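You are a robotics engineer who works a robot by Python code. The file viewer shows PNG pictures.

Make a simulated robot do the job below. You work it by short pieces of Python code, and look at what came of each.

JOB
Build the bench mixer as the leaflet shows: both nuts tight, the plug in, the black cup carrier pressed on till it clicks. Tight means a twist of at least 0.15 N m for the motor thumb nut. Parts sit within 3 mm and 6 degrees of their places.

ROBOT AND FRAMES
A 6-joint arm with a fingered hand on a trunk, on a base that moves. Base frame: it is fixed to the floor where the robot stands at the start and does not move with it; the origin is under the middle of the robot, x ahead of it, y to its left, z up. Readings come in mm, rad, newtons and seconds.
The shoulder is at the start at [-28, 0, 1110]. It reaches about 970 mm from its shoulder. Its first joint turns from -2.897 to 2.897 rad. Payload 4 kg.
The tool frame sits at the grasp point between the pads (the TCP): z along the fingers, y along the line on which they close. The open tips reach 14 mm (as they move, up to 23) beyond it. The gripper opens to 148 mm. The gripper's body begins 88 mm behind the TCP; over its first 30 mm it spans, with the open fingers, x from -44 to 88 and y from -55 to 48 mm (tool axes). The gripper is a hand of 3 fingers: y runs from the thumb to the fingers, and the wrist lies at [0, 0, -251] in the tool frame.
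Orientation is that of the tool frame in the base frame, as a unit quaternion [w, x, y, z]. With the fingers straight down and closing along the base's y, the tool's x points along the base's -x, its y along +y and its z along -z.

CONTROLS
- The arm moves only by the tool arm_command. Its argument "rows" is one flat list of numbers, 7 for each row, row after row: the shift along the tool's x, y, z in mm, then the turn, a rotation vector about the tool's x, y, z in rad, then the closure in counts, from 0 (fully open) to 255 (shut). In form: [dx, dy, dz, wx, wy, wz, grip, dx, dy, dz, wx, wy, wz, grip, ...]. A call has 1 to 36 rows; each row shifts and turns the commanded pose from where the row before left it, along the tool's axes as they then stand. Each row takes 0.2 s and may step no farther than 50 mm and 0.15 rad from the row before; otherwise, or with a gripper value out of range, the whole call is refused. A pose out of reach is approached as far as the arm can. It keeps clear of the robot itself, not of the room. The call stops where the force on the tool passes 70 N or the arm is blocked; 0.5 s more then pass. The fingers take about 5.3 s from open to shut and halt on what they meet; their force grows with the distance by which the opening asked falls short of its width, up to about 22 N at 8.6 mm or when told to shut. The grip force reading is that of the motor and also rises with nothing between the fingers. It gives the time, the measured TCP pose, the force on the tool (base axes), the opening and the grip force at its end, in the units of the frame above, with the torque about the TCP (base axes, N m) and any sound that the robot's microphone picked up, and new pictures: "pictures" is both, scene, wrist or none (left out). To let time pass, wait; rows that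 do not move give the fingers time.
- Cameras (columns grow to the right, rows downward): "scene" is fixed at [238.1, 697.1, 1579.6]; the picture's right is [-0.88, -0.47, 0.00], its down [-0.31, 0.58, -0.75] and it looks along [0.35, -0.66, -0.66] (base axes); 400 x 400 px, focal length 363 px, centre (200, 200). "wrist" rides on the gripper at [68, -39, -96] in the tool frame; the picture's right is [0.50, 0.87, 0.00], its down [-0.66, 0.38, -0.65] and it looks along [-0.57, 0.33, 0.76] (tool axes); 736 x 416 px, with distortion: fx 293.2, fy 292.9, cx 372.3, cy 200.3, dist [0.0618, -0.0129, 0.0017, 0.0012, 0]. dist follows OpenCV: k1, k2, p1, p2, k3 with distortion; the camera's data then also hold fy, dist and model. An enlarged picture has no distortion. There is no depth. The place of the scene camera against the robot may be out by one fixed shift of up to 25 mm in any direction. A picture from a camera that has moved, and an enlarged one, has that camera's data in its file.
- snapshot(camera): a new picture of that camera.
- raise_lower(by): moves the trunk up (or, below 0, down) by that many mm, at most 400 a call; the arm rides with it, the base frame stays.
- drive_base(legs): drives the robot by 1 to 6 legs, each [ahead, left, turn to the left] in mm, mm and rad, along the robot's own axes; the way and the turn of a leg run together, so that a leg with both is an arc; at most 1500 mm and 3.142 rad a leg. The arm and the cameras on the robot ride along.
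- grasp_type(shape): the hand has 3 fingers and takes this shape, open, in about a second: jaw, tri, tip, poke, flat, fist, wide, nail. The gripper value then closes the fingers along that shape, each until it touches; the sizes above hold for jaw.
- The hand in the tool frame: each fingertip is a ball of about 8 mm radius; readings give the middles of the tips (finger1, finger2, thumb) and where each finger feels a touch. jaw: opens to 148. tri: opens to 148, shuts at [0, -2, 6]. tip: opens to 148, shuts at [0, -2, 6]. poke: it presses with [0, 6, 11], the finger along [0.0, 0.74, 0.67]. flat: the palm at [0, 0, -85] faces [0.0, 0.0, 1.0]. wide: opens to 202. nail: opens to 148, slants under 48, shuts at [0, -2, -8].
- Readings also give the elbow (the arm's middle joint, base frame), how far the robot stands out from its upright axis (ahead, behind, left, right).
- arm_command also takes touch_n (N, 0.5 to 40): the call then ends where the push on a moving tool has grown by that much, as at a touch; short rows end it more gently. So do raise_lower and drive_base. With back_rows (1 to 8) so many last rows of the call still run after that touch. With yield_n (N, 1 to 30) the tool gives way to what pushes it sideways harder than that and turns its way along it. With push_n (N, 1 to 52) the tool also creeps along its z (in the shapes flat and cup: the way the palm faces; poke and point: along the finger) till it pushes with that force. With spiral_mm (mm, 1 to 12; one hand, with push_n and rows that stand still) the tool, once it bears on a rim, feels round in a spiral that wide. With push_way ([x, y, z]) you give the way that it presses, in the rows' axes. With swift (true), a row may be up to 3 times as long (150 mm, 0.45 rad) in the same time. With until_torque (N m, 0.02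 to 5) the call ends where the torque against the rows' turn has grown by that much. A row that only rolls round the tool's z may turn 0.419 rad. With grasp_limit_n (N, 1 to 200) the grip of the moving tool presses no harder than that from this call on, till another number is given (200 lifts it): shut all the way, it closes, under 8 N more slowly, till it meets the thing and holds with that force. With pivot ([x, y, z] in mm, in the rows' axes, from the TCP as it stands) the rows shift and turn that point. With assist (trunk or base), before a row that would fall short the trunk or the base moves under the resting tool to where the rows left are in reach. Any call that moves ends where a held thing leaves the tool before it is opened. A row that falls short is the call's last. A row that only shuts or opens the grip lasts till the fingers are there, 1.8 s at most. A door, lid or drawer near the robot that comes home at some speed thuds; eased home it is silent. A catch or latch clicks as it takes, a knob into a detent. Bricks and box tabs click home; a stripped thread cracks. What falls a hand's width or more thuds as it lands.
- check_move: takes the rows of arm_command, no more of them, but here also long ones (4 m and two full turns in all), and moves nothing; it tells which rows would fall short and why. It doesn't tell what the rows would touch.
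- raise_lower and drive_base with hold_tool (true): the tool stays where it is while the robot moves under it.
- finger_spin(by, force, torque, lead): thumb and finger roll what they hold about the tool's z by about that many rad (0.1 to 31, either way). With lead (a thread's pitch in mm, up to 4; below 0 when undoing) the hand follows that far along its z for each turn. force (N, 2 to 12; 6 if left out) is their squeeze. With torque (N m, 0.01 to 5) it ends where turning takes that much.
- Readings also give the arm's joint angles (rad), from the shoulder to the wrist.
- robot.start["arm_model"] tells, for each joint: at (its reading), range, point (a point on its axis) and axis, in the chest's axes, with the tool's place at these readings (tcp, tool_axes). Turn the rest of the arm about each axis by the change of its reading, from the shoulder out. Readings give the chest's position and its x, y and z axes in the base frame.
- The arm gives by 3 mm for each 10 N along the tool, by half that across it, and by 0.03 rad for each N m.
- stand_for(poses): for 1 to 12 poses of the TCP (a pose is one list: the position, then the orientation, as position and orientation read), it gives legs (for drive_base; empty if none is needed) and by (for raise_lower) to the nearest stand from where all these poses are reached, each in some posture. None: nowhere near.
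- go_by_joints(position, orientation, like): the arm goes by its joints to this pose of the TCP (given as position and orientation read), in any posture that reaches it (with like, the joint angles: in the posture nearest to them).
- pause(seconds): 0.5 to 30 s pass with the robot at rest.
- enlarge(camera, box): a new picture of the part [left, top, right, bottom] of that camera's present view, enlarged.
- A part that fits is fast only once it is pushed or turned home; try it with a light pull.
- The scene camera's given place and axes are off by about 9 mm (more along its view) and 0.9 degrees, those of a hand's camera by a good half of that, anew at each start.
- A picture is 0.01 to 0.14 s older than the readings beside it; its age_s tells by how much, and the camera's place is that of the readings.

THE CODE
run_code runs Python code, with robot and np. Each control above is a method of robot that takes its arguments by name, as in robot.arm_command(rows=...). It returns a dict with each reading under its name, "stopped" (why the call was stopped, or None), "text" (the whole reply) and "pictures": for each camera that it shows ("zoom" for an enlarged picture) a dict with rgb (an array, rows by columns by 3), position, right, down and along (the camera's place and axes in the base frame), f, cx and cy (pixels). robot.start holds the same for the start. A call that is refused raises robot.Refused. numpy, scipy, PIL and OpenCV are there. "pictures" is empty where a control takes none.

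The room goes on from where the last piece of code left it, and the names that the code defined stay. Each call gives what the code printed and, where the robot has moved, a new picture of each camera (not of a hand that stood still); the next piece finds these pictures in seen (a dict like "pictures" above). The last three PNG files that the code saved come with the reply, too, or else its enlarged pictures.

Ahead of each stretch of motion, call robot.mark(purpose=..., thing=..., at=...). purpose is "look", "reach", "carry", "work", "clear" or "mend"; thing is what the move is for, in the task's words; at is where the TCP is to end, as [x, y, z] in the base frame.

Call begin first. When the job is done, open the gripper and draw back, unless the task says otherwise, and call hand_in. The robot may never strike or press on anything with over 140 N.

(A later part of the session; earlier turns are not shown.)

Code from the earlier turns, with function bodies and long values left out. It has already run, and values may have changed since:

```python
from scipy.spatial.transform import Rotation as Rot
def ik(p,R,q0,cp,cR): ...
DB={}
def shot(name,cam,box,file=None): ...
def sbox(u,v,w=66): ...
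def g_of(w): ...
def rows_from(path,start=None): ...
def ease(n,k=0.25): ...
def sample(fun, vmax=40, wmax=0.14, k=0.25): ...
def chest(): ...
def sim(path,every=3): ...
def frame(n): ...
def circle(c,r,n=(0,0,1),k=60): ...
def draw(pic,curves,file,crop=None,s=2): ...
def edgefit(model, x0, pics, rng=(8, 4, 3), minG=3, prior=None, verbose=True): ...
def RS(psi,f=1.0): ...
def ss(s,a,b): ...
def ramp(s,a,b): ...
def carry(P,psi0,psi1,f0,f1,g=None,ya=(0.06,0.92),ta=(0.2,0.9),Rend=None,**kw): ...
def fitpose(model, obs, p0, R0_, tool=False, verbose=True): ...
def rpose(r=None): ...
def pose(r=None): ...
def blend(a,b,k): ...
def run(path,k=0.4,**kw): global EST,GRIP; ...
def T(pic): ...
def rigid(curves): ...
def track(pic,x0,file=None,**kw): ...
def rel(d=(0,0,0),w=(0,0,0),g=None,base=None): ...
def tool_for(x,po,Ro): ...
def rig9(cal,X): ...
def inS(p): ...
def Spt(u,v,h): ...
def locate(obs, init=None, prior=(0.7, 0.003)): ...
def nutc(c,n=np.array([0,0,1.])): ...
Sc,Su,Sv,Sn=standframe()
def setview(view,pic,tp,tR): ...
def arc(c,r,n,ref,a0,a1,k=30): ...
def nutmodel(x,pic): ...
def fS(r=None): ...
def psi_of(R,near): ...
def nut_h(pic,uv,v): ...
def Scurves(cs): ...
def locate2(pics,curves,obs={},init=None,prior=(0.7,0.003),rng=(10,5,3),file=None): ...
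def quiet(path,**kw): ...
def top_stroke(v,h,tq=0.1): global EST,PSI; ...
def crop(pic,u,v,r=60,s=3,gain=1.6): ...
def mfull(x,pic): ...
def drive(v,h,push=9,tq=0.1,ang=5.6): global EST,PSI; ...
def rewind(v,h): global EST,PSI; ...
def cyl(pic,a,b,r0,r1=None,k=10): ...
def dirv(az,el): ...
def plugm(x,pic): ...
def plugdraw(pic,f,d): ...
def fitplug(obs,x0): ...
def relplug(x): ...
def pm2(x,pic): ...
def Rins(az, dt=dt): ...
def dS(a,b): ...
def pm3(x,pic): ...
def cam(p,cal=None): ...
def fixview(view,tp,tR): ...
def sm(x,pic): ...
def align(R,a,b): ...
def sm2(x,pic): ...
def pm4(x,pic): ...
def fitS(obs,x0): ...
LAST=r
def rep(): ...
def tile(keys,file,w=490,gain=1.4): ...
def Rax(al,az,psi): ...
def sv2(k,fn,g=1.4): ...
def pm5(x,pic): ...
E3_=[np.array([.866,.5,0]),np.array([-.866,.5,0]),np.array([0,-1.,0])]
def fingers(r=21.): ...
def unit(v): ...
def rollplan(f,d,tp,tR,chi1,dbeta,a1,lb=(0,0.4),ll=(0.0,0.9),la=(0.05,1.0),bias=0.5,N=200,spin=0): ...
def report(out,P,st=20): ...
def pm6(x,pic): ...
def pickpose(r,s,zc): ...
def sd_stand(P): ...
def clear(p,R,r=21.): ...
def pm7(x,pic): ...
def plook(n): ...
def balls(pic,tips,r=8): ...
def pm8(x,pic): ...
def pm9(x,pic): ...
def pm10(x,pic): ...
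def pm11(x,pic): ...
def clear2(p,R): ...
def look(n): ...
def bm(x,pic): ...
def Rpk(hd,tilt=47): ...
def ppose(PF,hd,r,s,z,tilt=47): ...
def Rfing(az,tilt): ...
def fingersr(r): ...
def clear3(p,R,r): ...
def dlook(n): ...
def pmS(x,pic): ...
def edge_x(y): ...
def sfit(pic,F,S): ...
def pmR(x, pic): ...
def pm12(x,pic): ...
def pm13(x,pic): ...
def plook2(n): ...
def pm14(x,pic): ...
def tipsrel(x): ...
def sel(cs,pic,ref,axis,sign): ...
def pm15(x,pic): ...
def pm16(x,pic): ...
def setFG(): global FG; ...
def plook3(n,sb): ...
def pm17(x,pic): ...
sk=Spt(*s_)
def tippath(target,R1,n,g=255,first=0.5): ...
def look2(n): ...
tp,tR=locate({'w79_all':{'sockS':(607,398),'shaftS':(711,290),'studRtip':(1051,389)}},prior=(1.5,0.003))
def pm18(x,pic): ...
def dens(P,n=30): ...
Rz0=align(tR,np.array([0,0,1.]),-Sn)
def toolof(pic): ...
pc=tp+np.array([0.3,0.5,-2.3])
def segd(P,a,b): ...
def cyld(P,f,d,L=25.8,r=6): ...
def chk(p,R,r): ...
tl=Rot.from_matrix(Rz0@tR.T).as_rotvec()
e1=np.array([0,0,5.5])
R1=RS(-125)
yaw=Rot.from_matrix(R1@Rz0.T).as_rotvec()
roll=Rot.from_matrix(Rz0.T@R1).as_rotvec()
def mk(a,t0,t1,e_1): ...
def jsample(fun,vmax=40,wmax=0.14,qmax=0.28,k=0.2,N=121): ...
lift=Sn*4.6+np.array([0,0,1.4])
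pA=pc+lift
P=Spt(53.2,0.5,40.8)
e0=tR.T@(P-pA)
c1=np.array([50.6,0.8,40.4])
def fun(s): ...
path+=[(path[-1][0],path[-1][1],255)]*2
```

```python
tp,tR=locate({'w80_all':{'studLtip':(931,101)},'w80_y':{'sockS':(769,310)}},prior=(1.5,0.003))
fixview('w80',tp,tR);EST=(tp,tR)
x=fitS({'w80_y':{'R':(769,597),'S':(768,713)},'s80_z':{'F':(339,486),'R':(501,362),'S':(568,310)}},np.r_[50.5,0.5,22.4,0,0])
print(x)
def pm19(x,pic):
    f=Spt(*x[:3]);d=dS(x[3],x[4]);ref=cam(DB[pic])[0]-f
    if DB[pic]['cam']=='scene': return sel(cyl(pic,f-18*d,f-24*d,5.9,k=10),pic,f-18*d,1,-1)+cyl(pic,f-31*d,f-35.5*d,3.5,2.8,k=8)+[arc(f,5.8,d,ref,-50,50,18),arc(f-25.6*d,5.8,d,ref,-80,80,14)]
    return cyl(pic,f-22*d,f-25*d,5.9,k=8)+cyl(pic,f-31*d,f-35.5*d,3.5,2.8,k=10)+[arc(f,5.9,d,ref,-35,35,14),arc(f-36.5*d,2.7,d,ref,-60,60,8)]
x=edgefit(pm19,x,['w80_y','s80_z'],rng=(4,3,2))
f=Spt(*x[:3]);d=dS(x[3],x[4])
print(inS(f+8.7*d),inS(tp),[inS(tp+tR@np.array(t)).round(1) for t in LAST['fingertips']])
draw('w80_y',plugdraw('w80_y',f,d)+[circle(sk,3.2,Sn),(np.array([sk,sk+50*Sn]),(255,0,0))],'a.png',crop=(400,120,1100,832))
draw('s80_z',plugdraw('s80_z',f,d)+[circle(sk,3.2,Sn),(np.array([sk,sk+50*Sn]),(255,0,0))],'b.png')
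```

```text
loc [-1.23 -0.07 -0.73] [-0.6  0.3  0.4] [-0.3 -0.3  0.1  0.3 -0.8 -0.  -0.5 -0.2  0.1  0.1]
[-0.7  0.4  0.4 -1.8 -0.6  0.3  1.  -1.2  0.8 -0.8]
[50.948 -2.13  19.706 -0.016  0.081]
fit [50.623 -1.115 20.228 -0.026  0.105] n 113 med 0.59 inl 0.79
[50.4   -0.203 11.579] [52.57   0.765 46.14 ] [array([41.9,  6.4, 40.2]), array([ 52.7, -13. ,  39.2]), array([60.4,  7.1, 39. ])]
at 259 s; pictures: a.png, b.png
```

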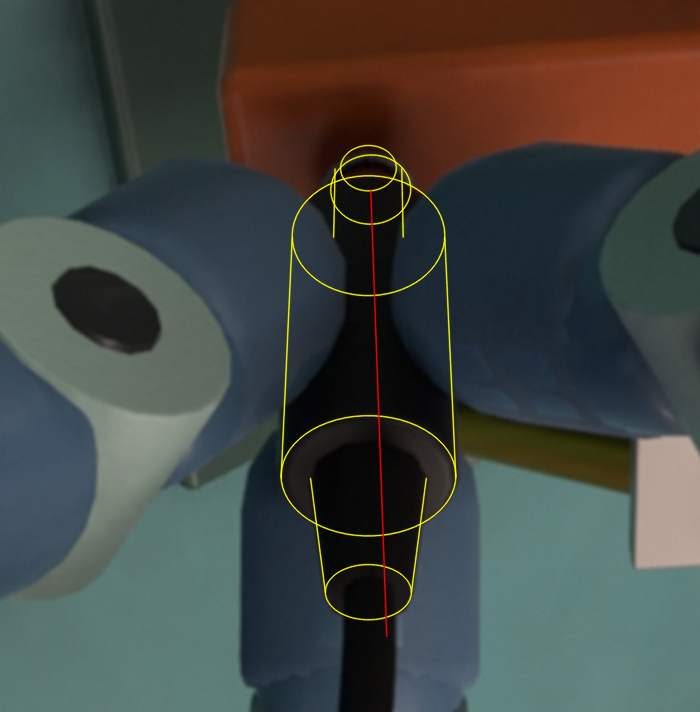

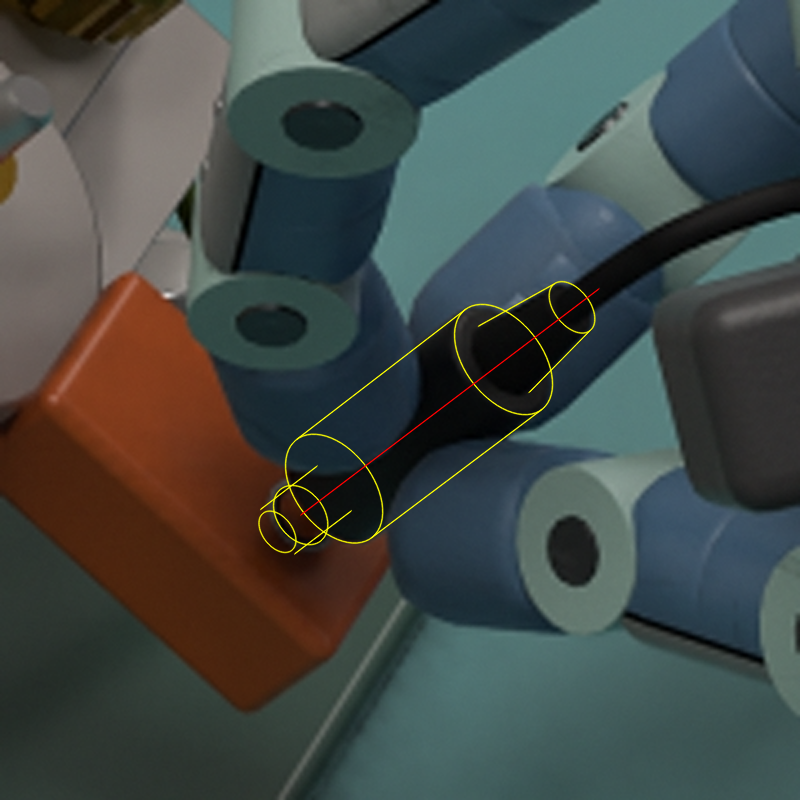

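```python
p0,Ra=pose();Rn=RS(-125)
sh=-1.0*Su+1.6*Sv
robot.mark(purpose='work',thing='plug',at=[float(v) for v in p0+sh-6*Sn])
path=[(p0+sh*0.7,Ra,255),(p0+sh-0.5*Sn,Ra,255)]+[(p0+sh-Sn*s,Ra,255) for s in (1.5,3,4.5,6,7.5)]
run(path,touch_n=14,grasp_limit_n=20);print(fS())
look2(81)
```

```text
time_s: 260.7
position: [512.5, 52.6, 938.9]
orientation: [0.137, 0.839, 0.451, 0.271]
wrist_force: [-8.1, -1.0, 7.6]
torque: [-0.03, 0.02, -0.04]
gripper_width: 5.1
grasp_force: 20.2
fingertips: [[9.7, 5.1, 5.2], [-10.9, 7.0, 6.5], [0.4, -7.8, 5.7]]
touch: [[4.8, 4.9, 5.0], [-6.4, 4.1, 6.0], [-0.9, -3.5, 5.5]]
joint angles: [0.328, 0.237, 0.0, 2.358, 2.22, 0.302, -1.895]
joints allow a turn about the tool's z of: [4.887, -1.047]
stopped: None
err [-0.9 -0.5  3.1] [-0.4  2.9 -4.1]
(array([ 2.2, -0.7, 10.9]), array([ 0.047,  0.021, -0.015]))
{'sockS': (603.0, 417.0), 'shaftS': (913.0, 451.0), 'studRtip': (851.0, 575.0)}
at 261 s; pictures: scene, wrist, c.png, a.png, b.png
```

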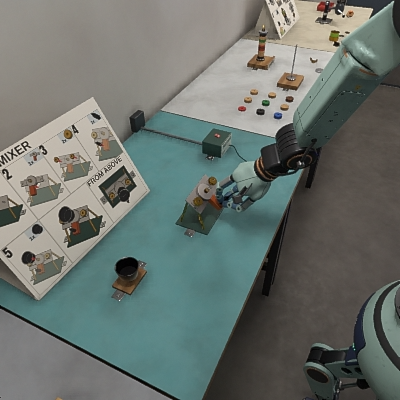

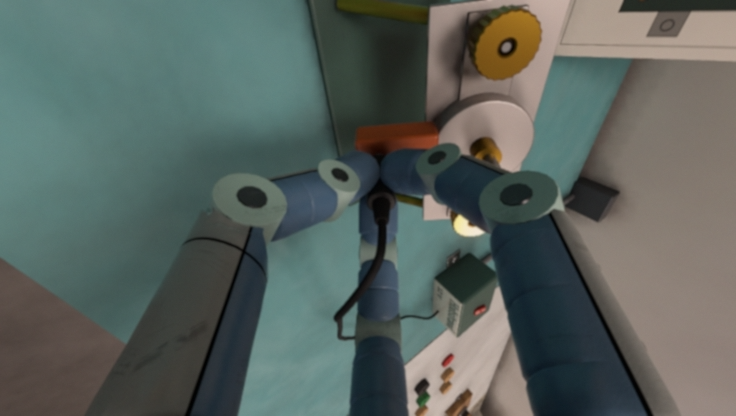

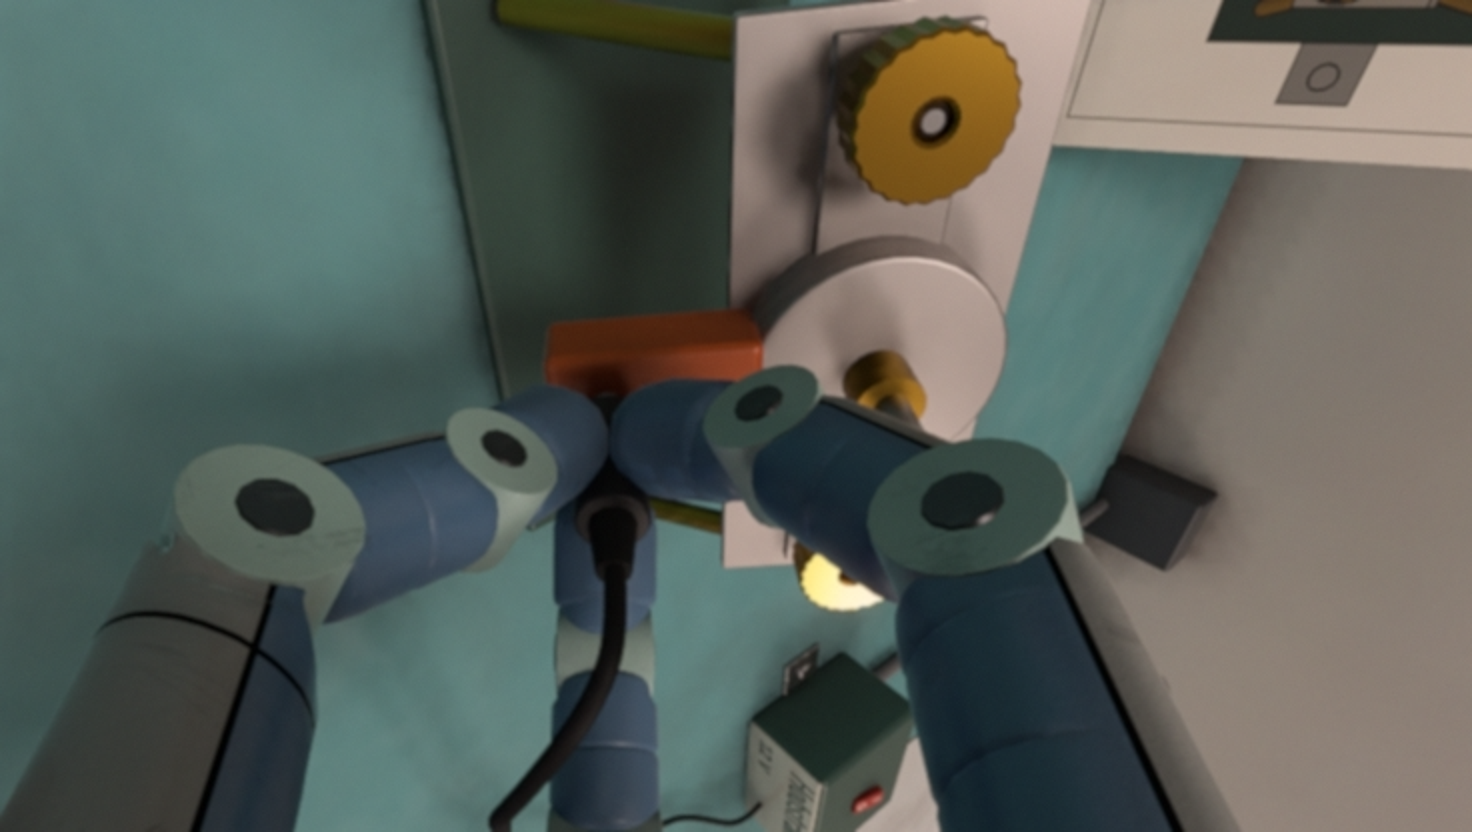

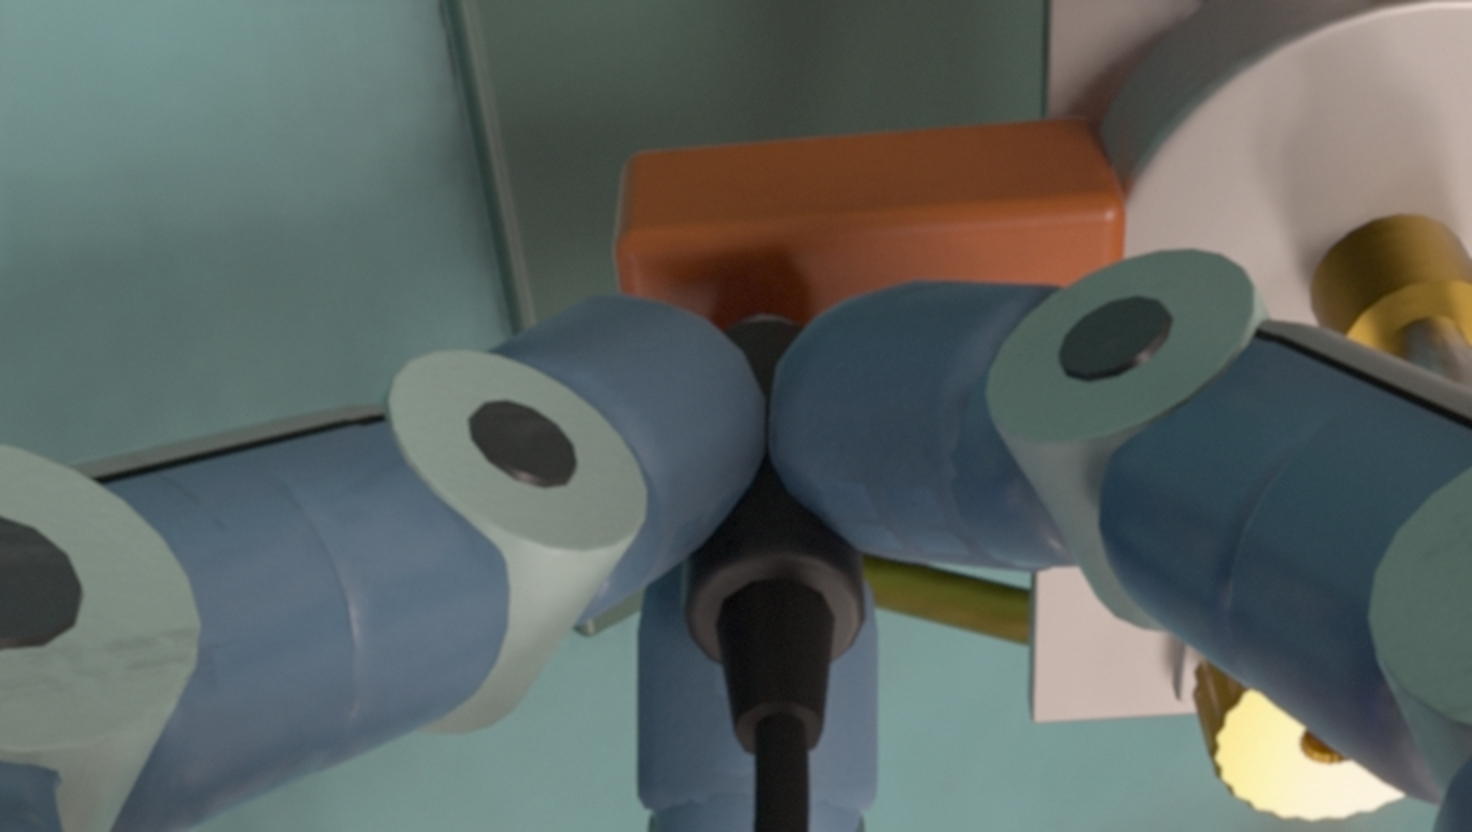

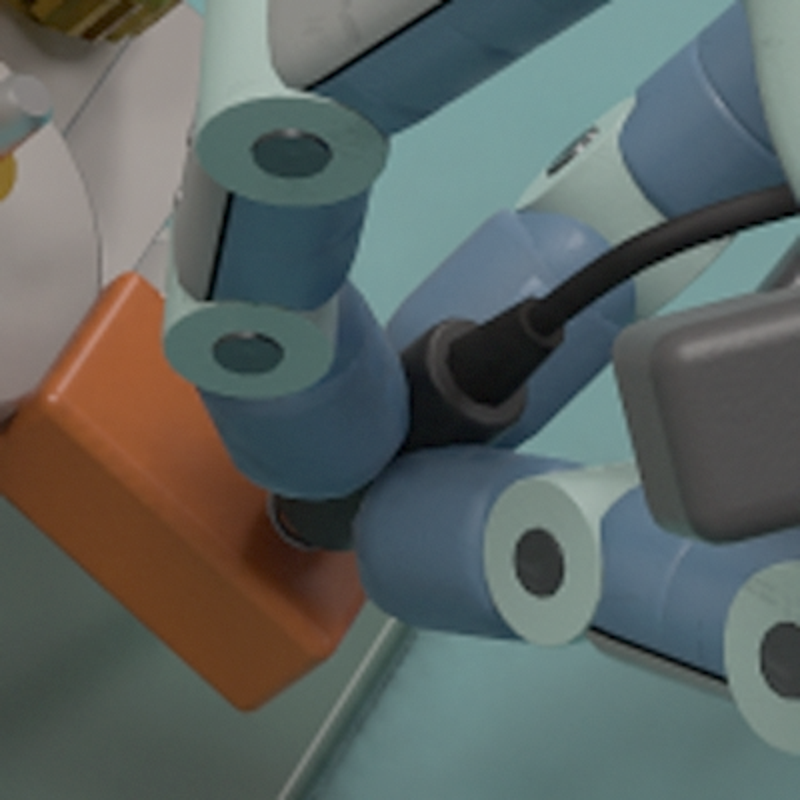

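```python
def fitsock(n,x0):
    x=edgefit(pm19,x0,[f's{n}_z'],rng=(4,3,2),prior=lambda x:(inS(Spt(*x[:3])+(x[2]-14.5)*dS(x[3],x[4]))[:2]-[50.5,0.55])/0.1)
    f=Spt(*x[:3]);d=dS(x[3],x[4])
    draw(f's{n}_z',plugdraw(f's{n}_z',f,d)+[(np.array([sk,sk+50*Sn]),(255,0,0))],'b.png')
    return x
x=fitsock(80,np.r_[50.6,0,21.5,-0.01,0.07])
x=fitsock(81,np.r_[50.3,0.3,19.8,0.03,0.04])
```

```text
fit [50.235 -0.148 21.253 -0.028  0.104] n 60 med 0.36 inl 0.93
fit [49.467  0.188 17.932 -0.033  0.106] n 57 med 0.47 inl 0.68
at 261 s; pictures: b.png
```

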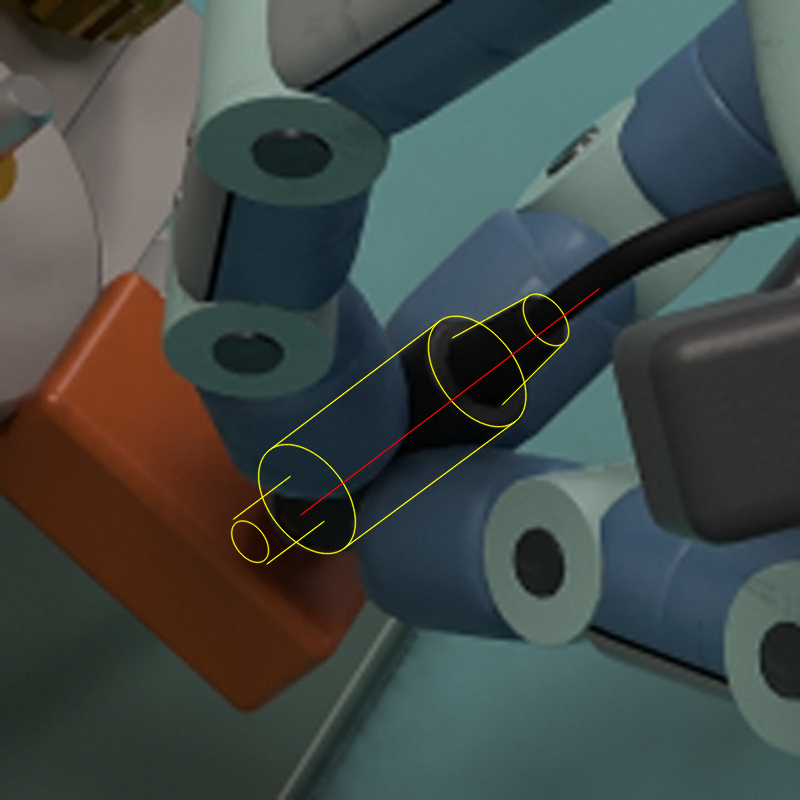

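```python
p0,Ra=pose()
sh=0.9*Su+0.2*Sv
path=[(p0+sh*min(1,s/2)-Sn*s,Ra,255) for s in (1,2.2,3.5,5,6.5)]
run(path,touch_n=14);print(fS())
look2(82)
```

```text
time_s: 262.0
position: [515.5, 52.4, 935.8]
orientation: [0.138, 0.839, 0.451, 0.272]
wrist_force: [-10.0, -0.1, 13.2]
torque: [-0.05, 0.0, -0.04]
gripper_width: 5.2
grasp_force: 20.7
fingertips: [[8.7, 5.7, 4.4], [-10.9, 7.0, 6.5], [0.4, -7.8, 5.7]]
touch: [[4.6, 4.7, 5.2], [-7.6, 4.9, 5.5], [-0.9, -3.3, 5.8]]
joint angles: [0.325, 0.253, 0.0, 2.353, 2.251, 0.307, -1.927]
joints allow a turn about the tool's z of: [4.887, -1.047]
heard: snap
stopped: None
err [-0.6 -0.8  4.6] [-1.  -0.9 -2.8]
(array([ 0.4,  0.2, 16.6]), array([ 0.064,  0.002, -0.003]))
{'sockS': (604.0, 432.0), 'shaftS': (923.0, 468.0), 'studRtip': (857.0, 590.0)}
at 262 s; pictures: scene, wrist, c.png, a.png, b.png
```

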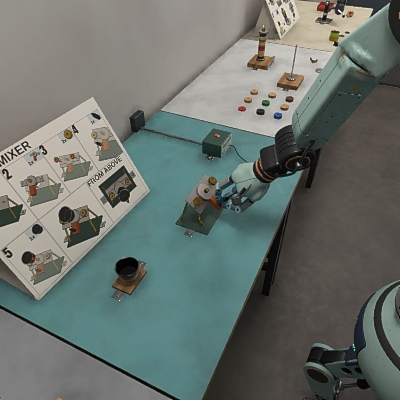

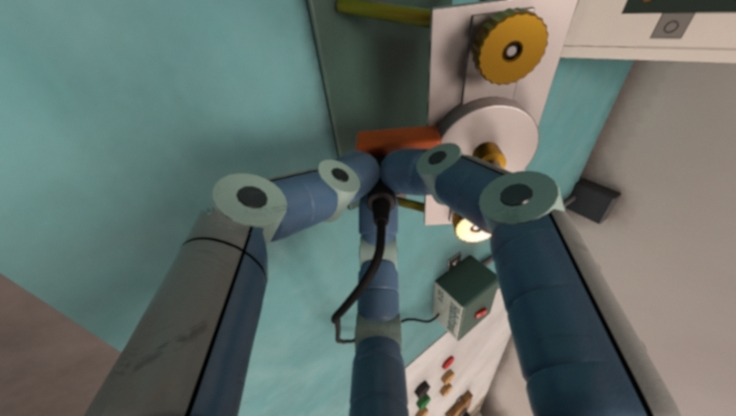

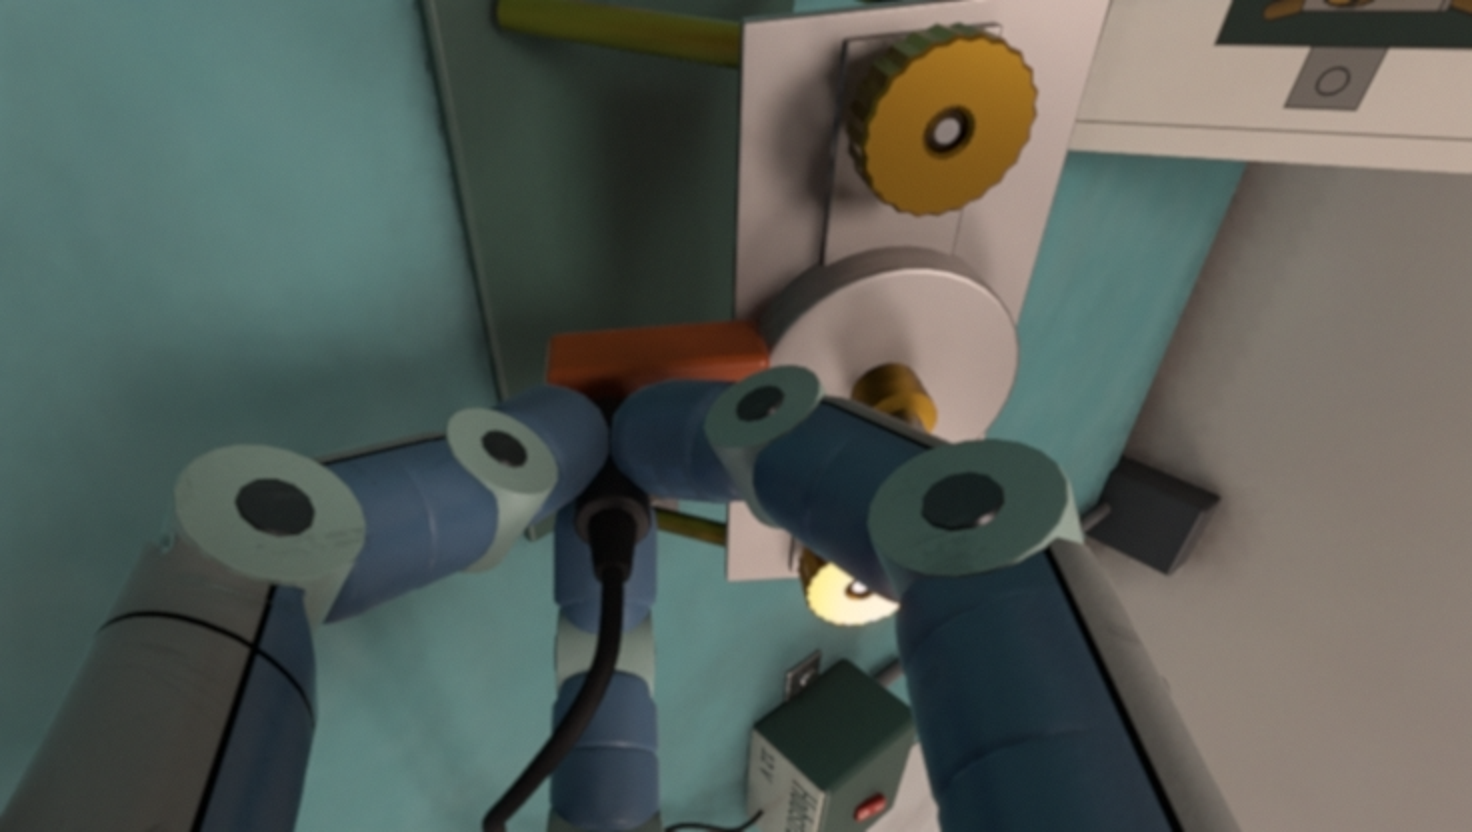

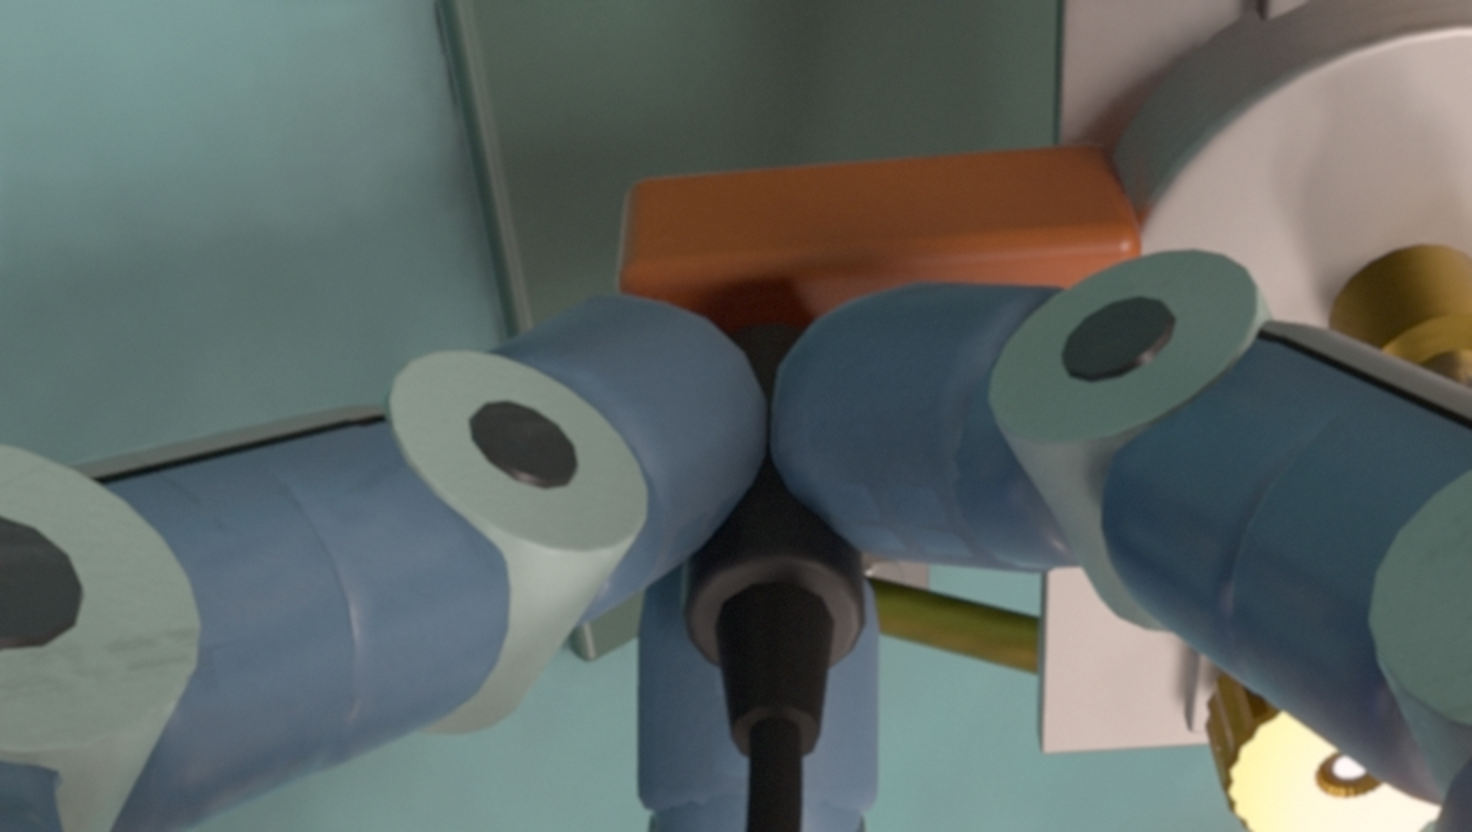

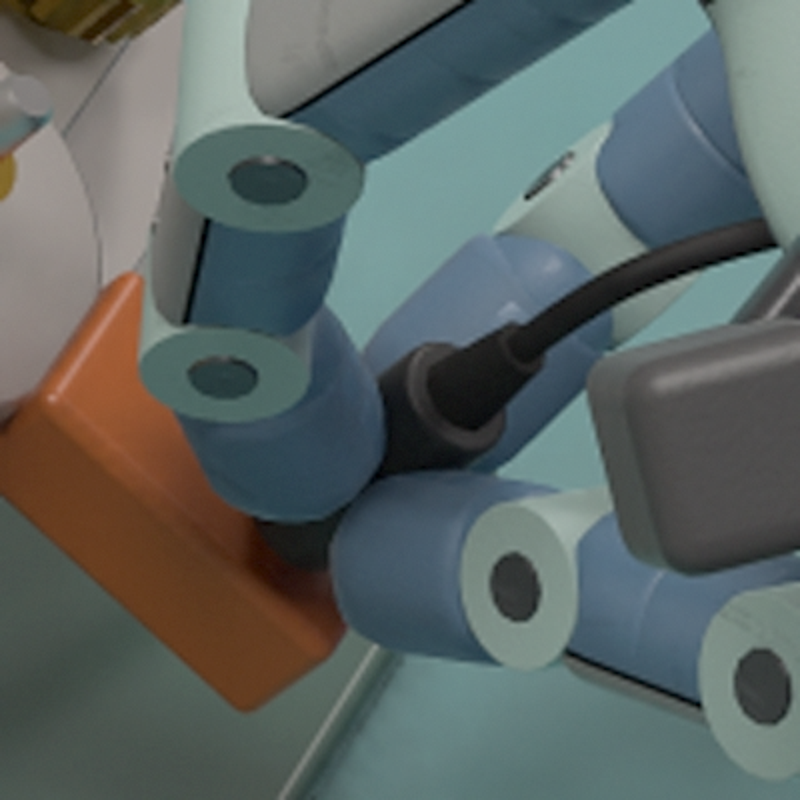

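```python
x=fitsock(82,np.r_[50.4,0.5,16.7,0.0,0.02])
p0,Ra=pose()
path=[(p0+Sn*s,Ra,255) for s in (2.5,4.8,6.2,6.2,6.2)]
run(path);print(fS())
look2(83)
shot('s83_cup','scene',sbox(128,274,56),'a.png');shot('s83_leaf','scene',[0,90,160,305],'c.png')
```

```text
fit [49.655  0.532 16.945 -0.022  0.007] n 45 med 0.29 inl 0.76
time_s: 263.0
position: [513.3, 53.1, 935.9]
orientation: [0.136, 0.839, 0.452, 0.271]
wrist_force: [-2.3, -0.1, 0.5]
mean force: [-3.26, 0.74, 0.22]
torque: [-0.01, 0.02, -0.02]
gripper_width: 4.9
grasp_force: 20.2
fingertips: [[8.7, 5.7, 4.4], [-10.9, 7.0, 6.5], [0.4, -7.8, 5.7]]
touch: [[3.8, 4.8, 5.5], [-7.0, 5.2, 6.5], [-0.8, -2.6, 6.0]]
joint angles: [0.326, 0.246, 0.0, 2.354, 2.227, 0.305, -1.904]
joints allow a turn about the tool's z of: [4.887, -1.047]
stopped: None
err [ 1.1  0.3 -2.2] [1.3 3.2 0.8]
(array([2.5, 0.8, 2.1]), array([ 0.019,  0.02 , -0.011]))
{'sockS': (604.0, 416.0), 'shaftS': (913.0, 449.0), 'studRtip': (852.0, 573.0)}
at 263 s; pictures: scene, wrist, b.png, a.png, c.png
```

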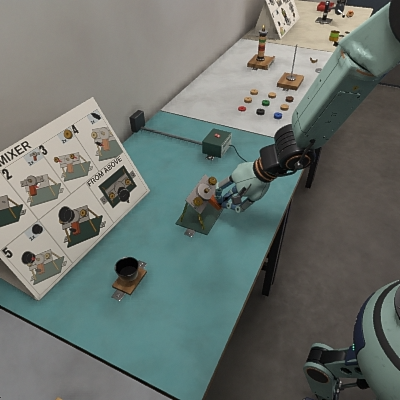

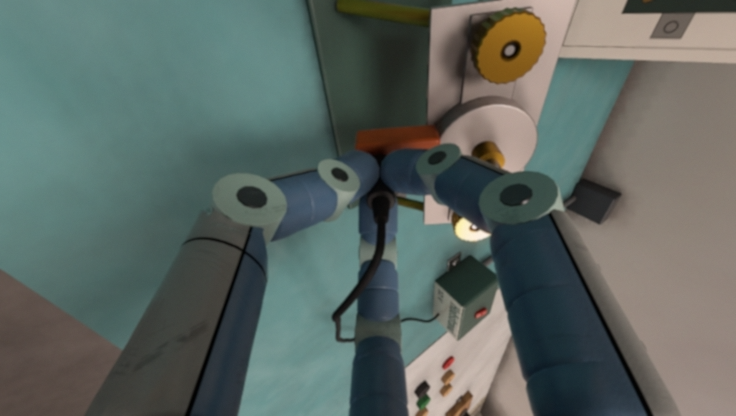

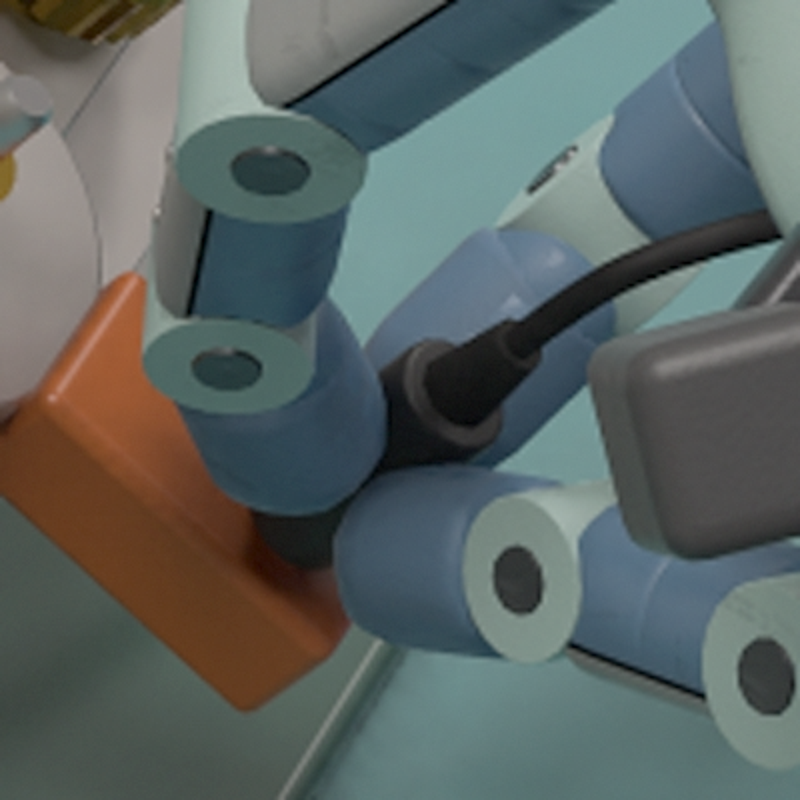

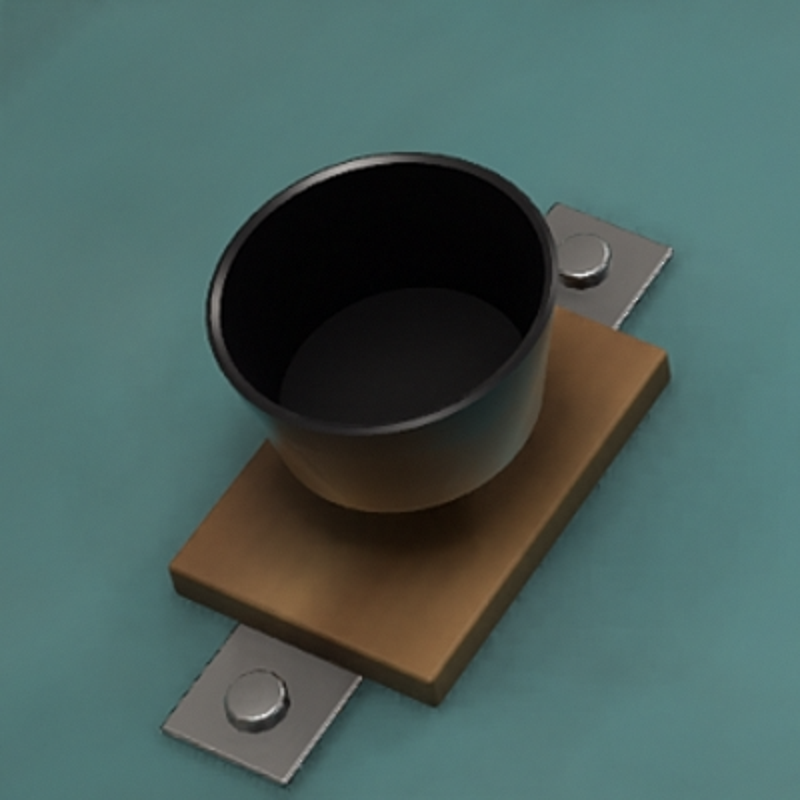

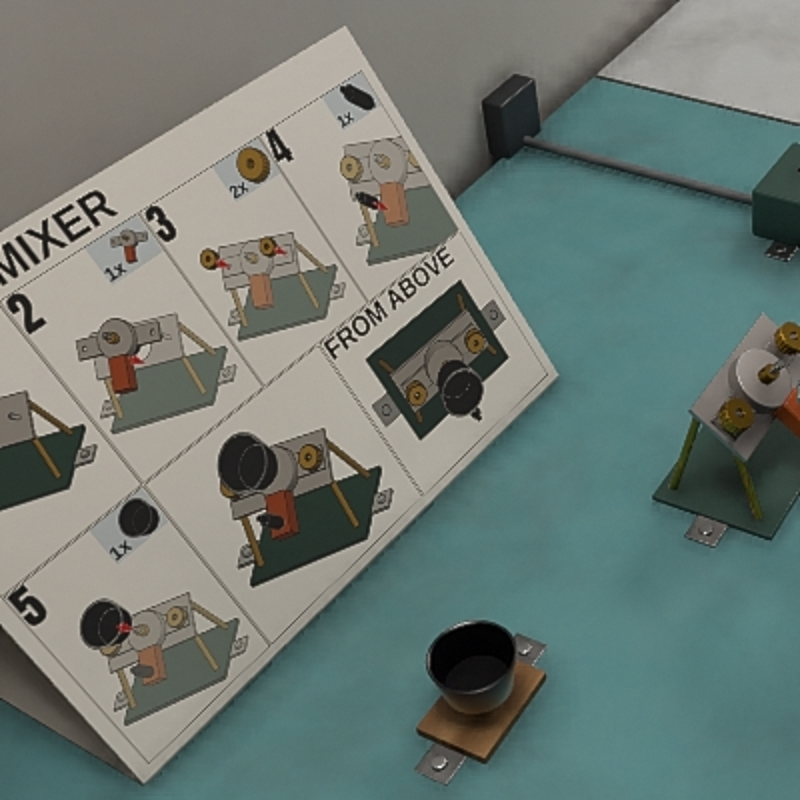

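```python
p0,Ra=pose()
path=[(p0+Sn*2.1+Su*0.8+Sv*0.2,Ra,255)]*3
run(path);print(fS())
look2(84)
x=fitsock(84,np.r_[50.4,0.5,16.7,0.0,0.02])
print([k for k in DB if 'cup' in k or 'low' in k])
sv2('w9_cup','a.png');sv2('w12_low','c.png')
```

```text
time_s: 263.9
position: [513.5, 52.3, 936.0]
orientation: [0.136, 0.839, 0.452, 0.271]
wrist_force: [0.9, 1.5, -0.8]
mean force: [0.4, 0.88, -0.19]
torque: [-0.01, 0.02, 0.04]
gripper_width: 4.2
grasp_force: 13.8
fingertips: [[8.7, 5.7, 4.4], [-10.9, 7.0, 6.5], [0.5, -8.0, 5.9]]
touch: [[3.7, 5.0, 6.2], [-7.2, 4.6, 5.8], [-0.4, -4.2, 6.2]]
joint angles: [0.33, 0.243, 0.0, 2.356, 2.222, 0.307, -1.901]
joints allow a turn about the tool's z of: [4.887, -1.047]
stopped: None
err [ 2.7 -0.7 -2.5] [0.8 1.9 0.5]
(array([-0.2,  0.9, -0.4]), array([-0.016,  0.02 ,  0.038]))
{'sockS': (607.0, 413.0), 'shaftS': (915.0, 446.0), 'studRtip': (854.0, 571.0)}
fit [49.991  0.493 15.386 -0.016  0.063] n 57 med 0.43 inl 0.88
['s0_cup', 'w0_cup', 'w9_cup', 'w12_low', 's83_cup']
at 264 s; pictures: scene, wrist, b.png, a.png, c.png
```

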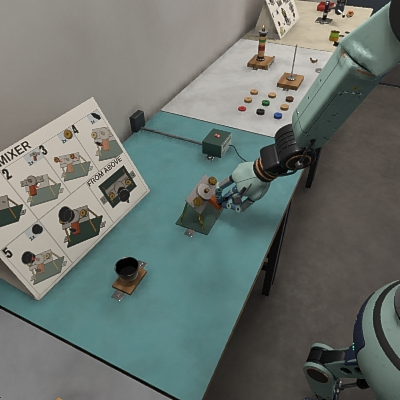

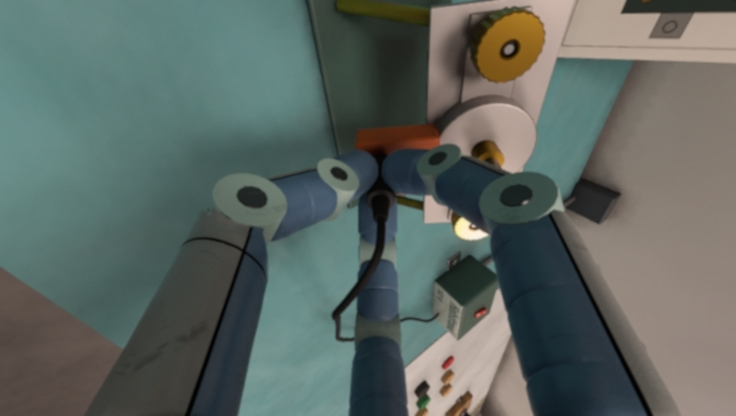

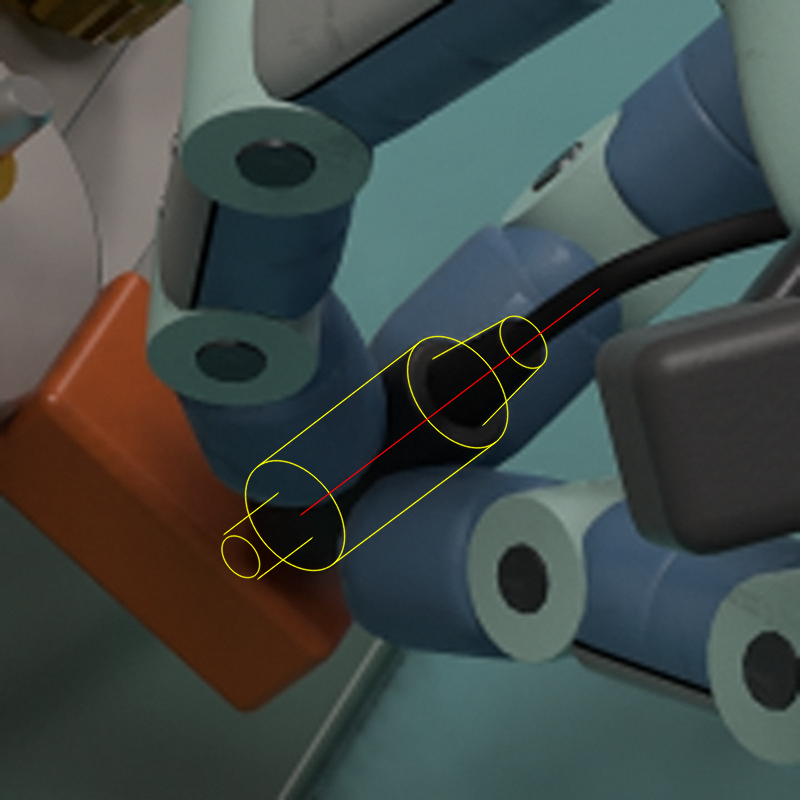

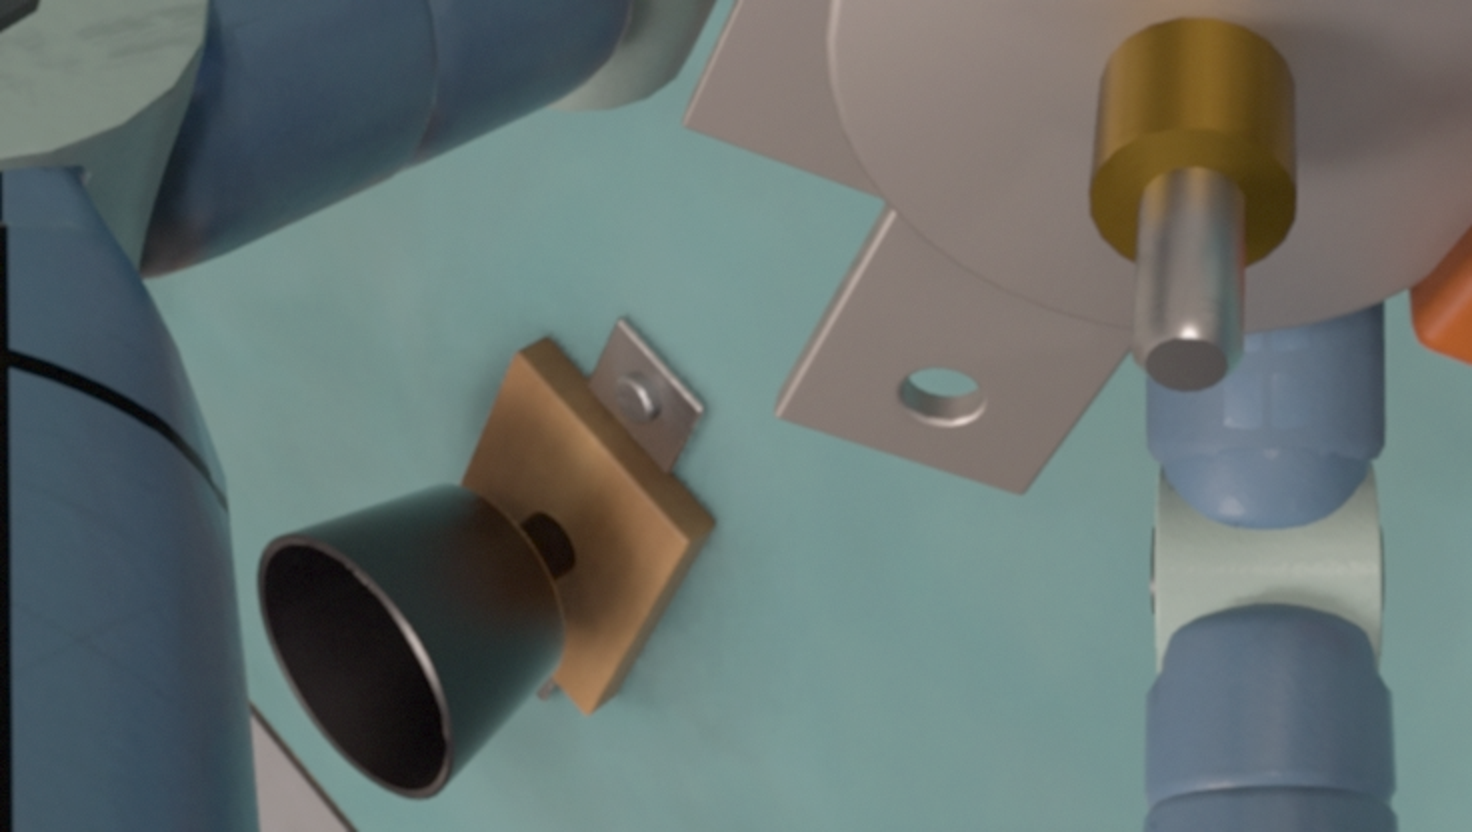

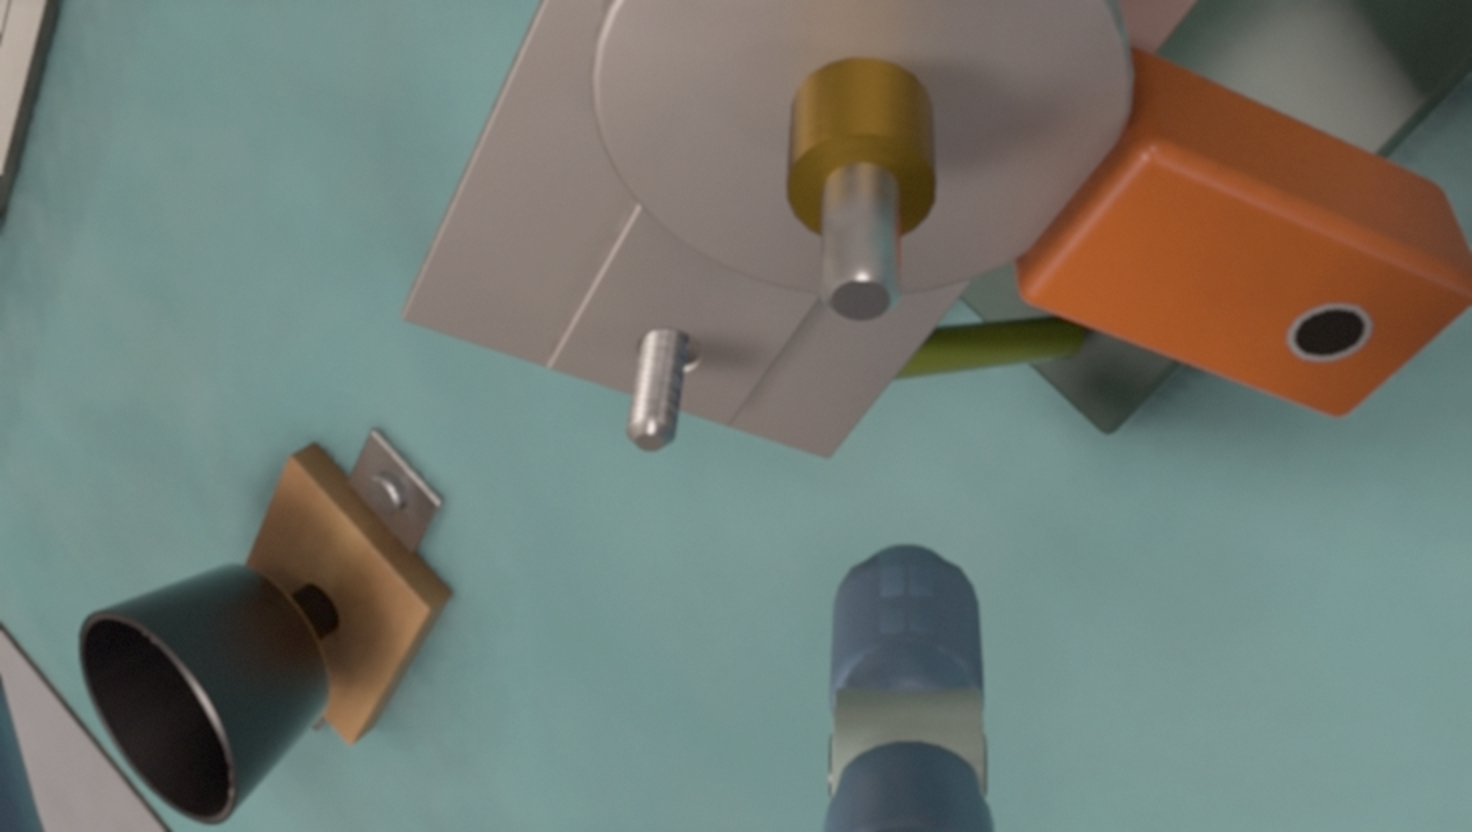

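```python
p0,Ra=pose()
path=[(p0+Sn*2.0+Sv*0.2,Ra,255)]*3
run(path);print(fS())
look2(85)
# cup measurement from the stored pictures
def cm(x,pic):
    c=np.array(x[:3]);Z=np.array([0,0,1.]);R_,r_,H,zb,rh=x[3:8];b=c-H*Z;ref=cam(DB[pic])[0]-c
    cs=[arc(c,R_,Z,-ref,-85,85,40)]+cyl(pic,c-3*Z,b+2*Z,R_-(R_-r_)*3/H,r_+(R_-r_)*2/H,k=14)+[arc(b,r_,Z,ref,-70,70,30)]
    if pic in('w9_cup','w12_low'):
        h=np.r_[c[:2],zb];cs+=[arc(h,rh,Z,ref,-70,70,14)]+cyl(pic,h+0.5*Z,h+3*Z,rh,k=5)
    return cs
xc=edgefit(cm,[628.9,325.8,910.7,27,22,30,868,6],['s83_cup','w9_cup','w12_low'],rng=(14,8,4,3))
draw('w9_cup',cm(xc,'w9_cup'),'a.png',crop=(200,280,800,832));draw('s83_cup',cm(xc,'s83_cup'),'c.png')
```

```text
time_s: 265.0
position: [513.5, 52.5, 936.3]
orientation: [0.136, 0.839, 0.451, 0.272]
wrist_force: [2.2, -0.2, 0.4]
mean force: [2.56, 0.0, 0.36]
torque: [-0.02, 0.03, 0.05]
gripper_width: 4.2
grasp_force: 19.5
fingertips: [[8.7, 5.7, 4.4], [-10.9, 7.0, 6.5], [-0.8, -8.2, 5.4]]
touch: [[3.5, 5.4, 5.3], [-6.8, 4.7, 6.8], [-1.0, -3.7, 5.9]]
joint angles: [0.328, 0.241, 0.0, 2.358, 2.218, 0.305, -1.895]
joints allow a turn about the tool's z of: [4.887, -1.047]
stopped: None
err [ 2.8 -0.4 -2.8] [ 1.9 -0.8 -1.1]
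(array([-2.3, -0.1, -1.2]), array([-0.014,  0.031,  0.052]))
{'sockS': (606.0, 412.0), 'shaftS': (913.0, 445.0), 'studRtip': (852.0, 569.0)}
fit [629.01  325.513 911.149  27.173  21.521  28.228 867.538   6.577] n 340 med 0.25 inl 0.87
at 265 s; pictures: scene, wrist, b.png, a.png, c.png
```

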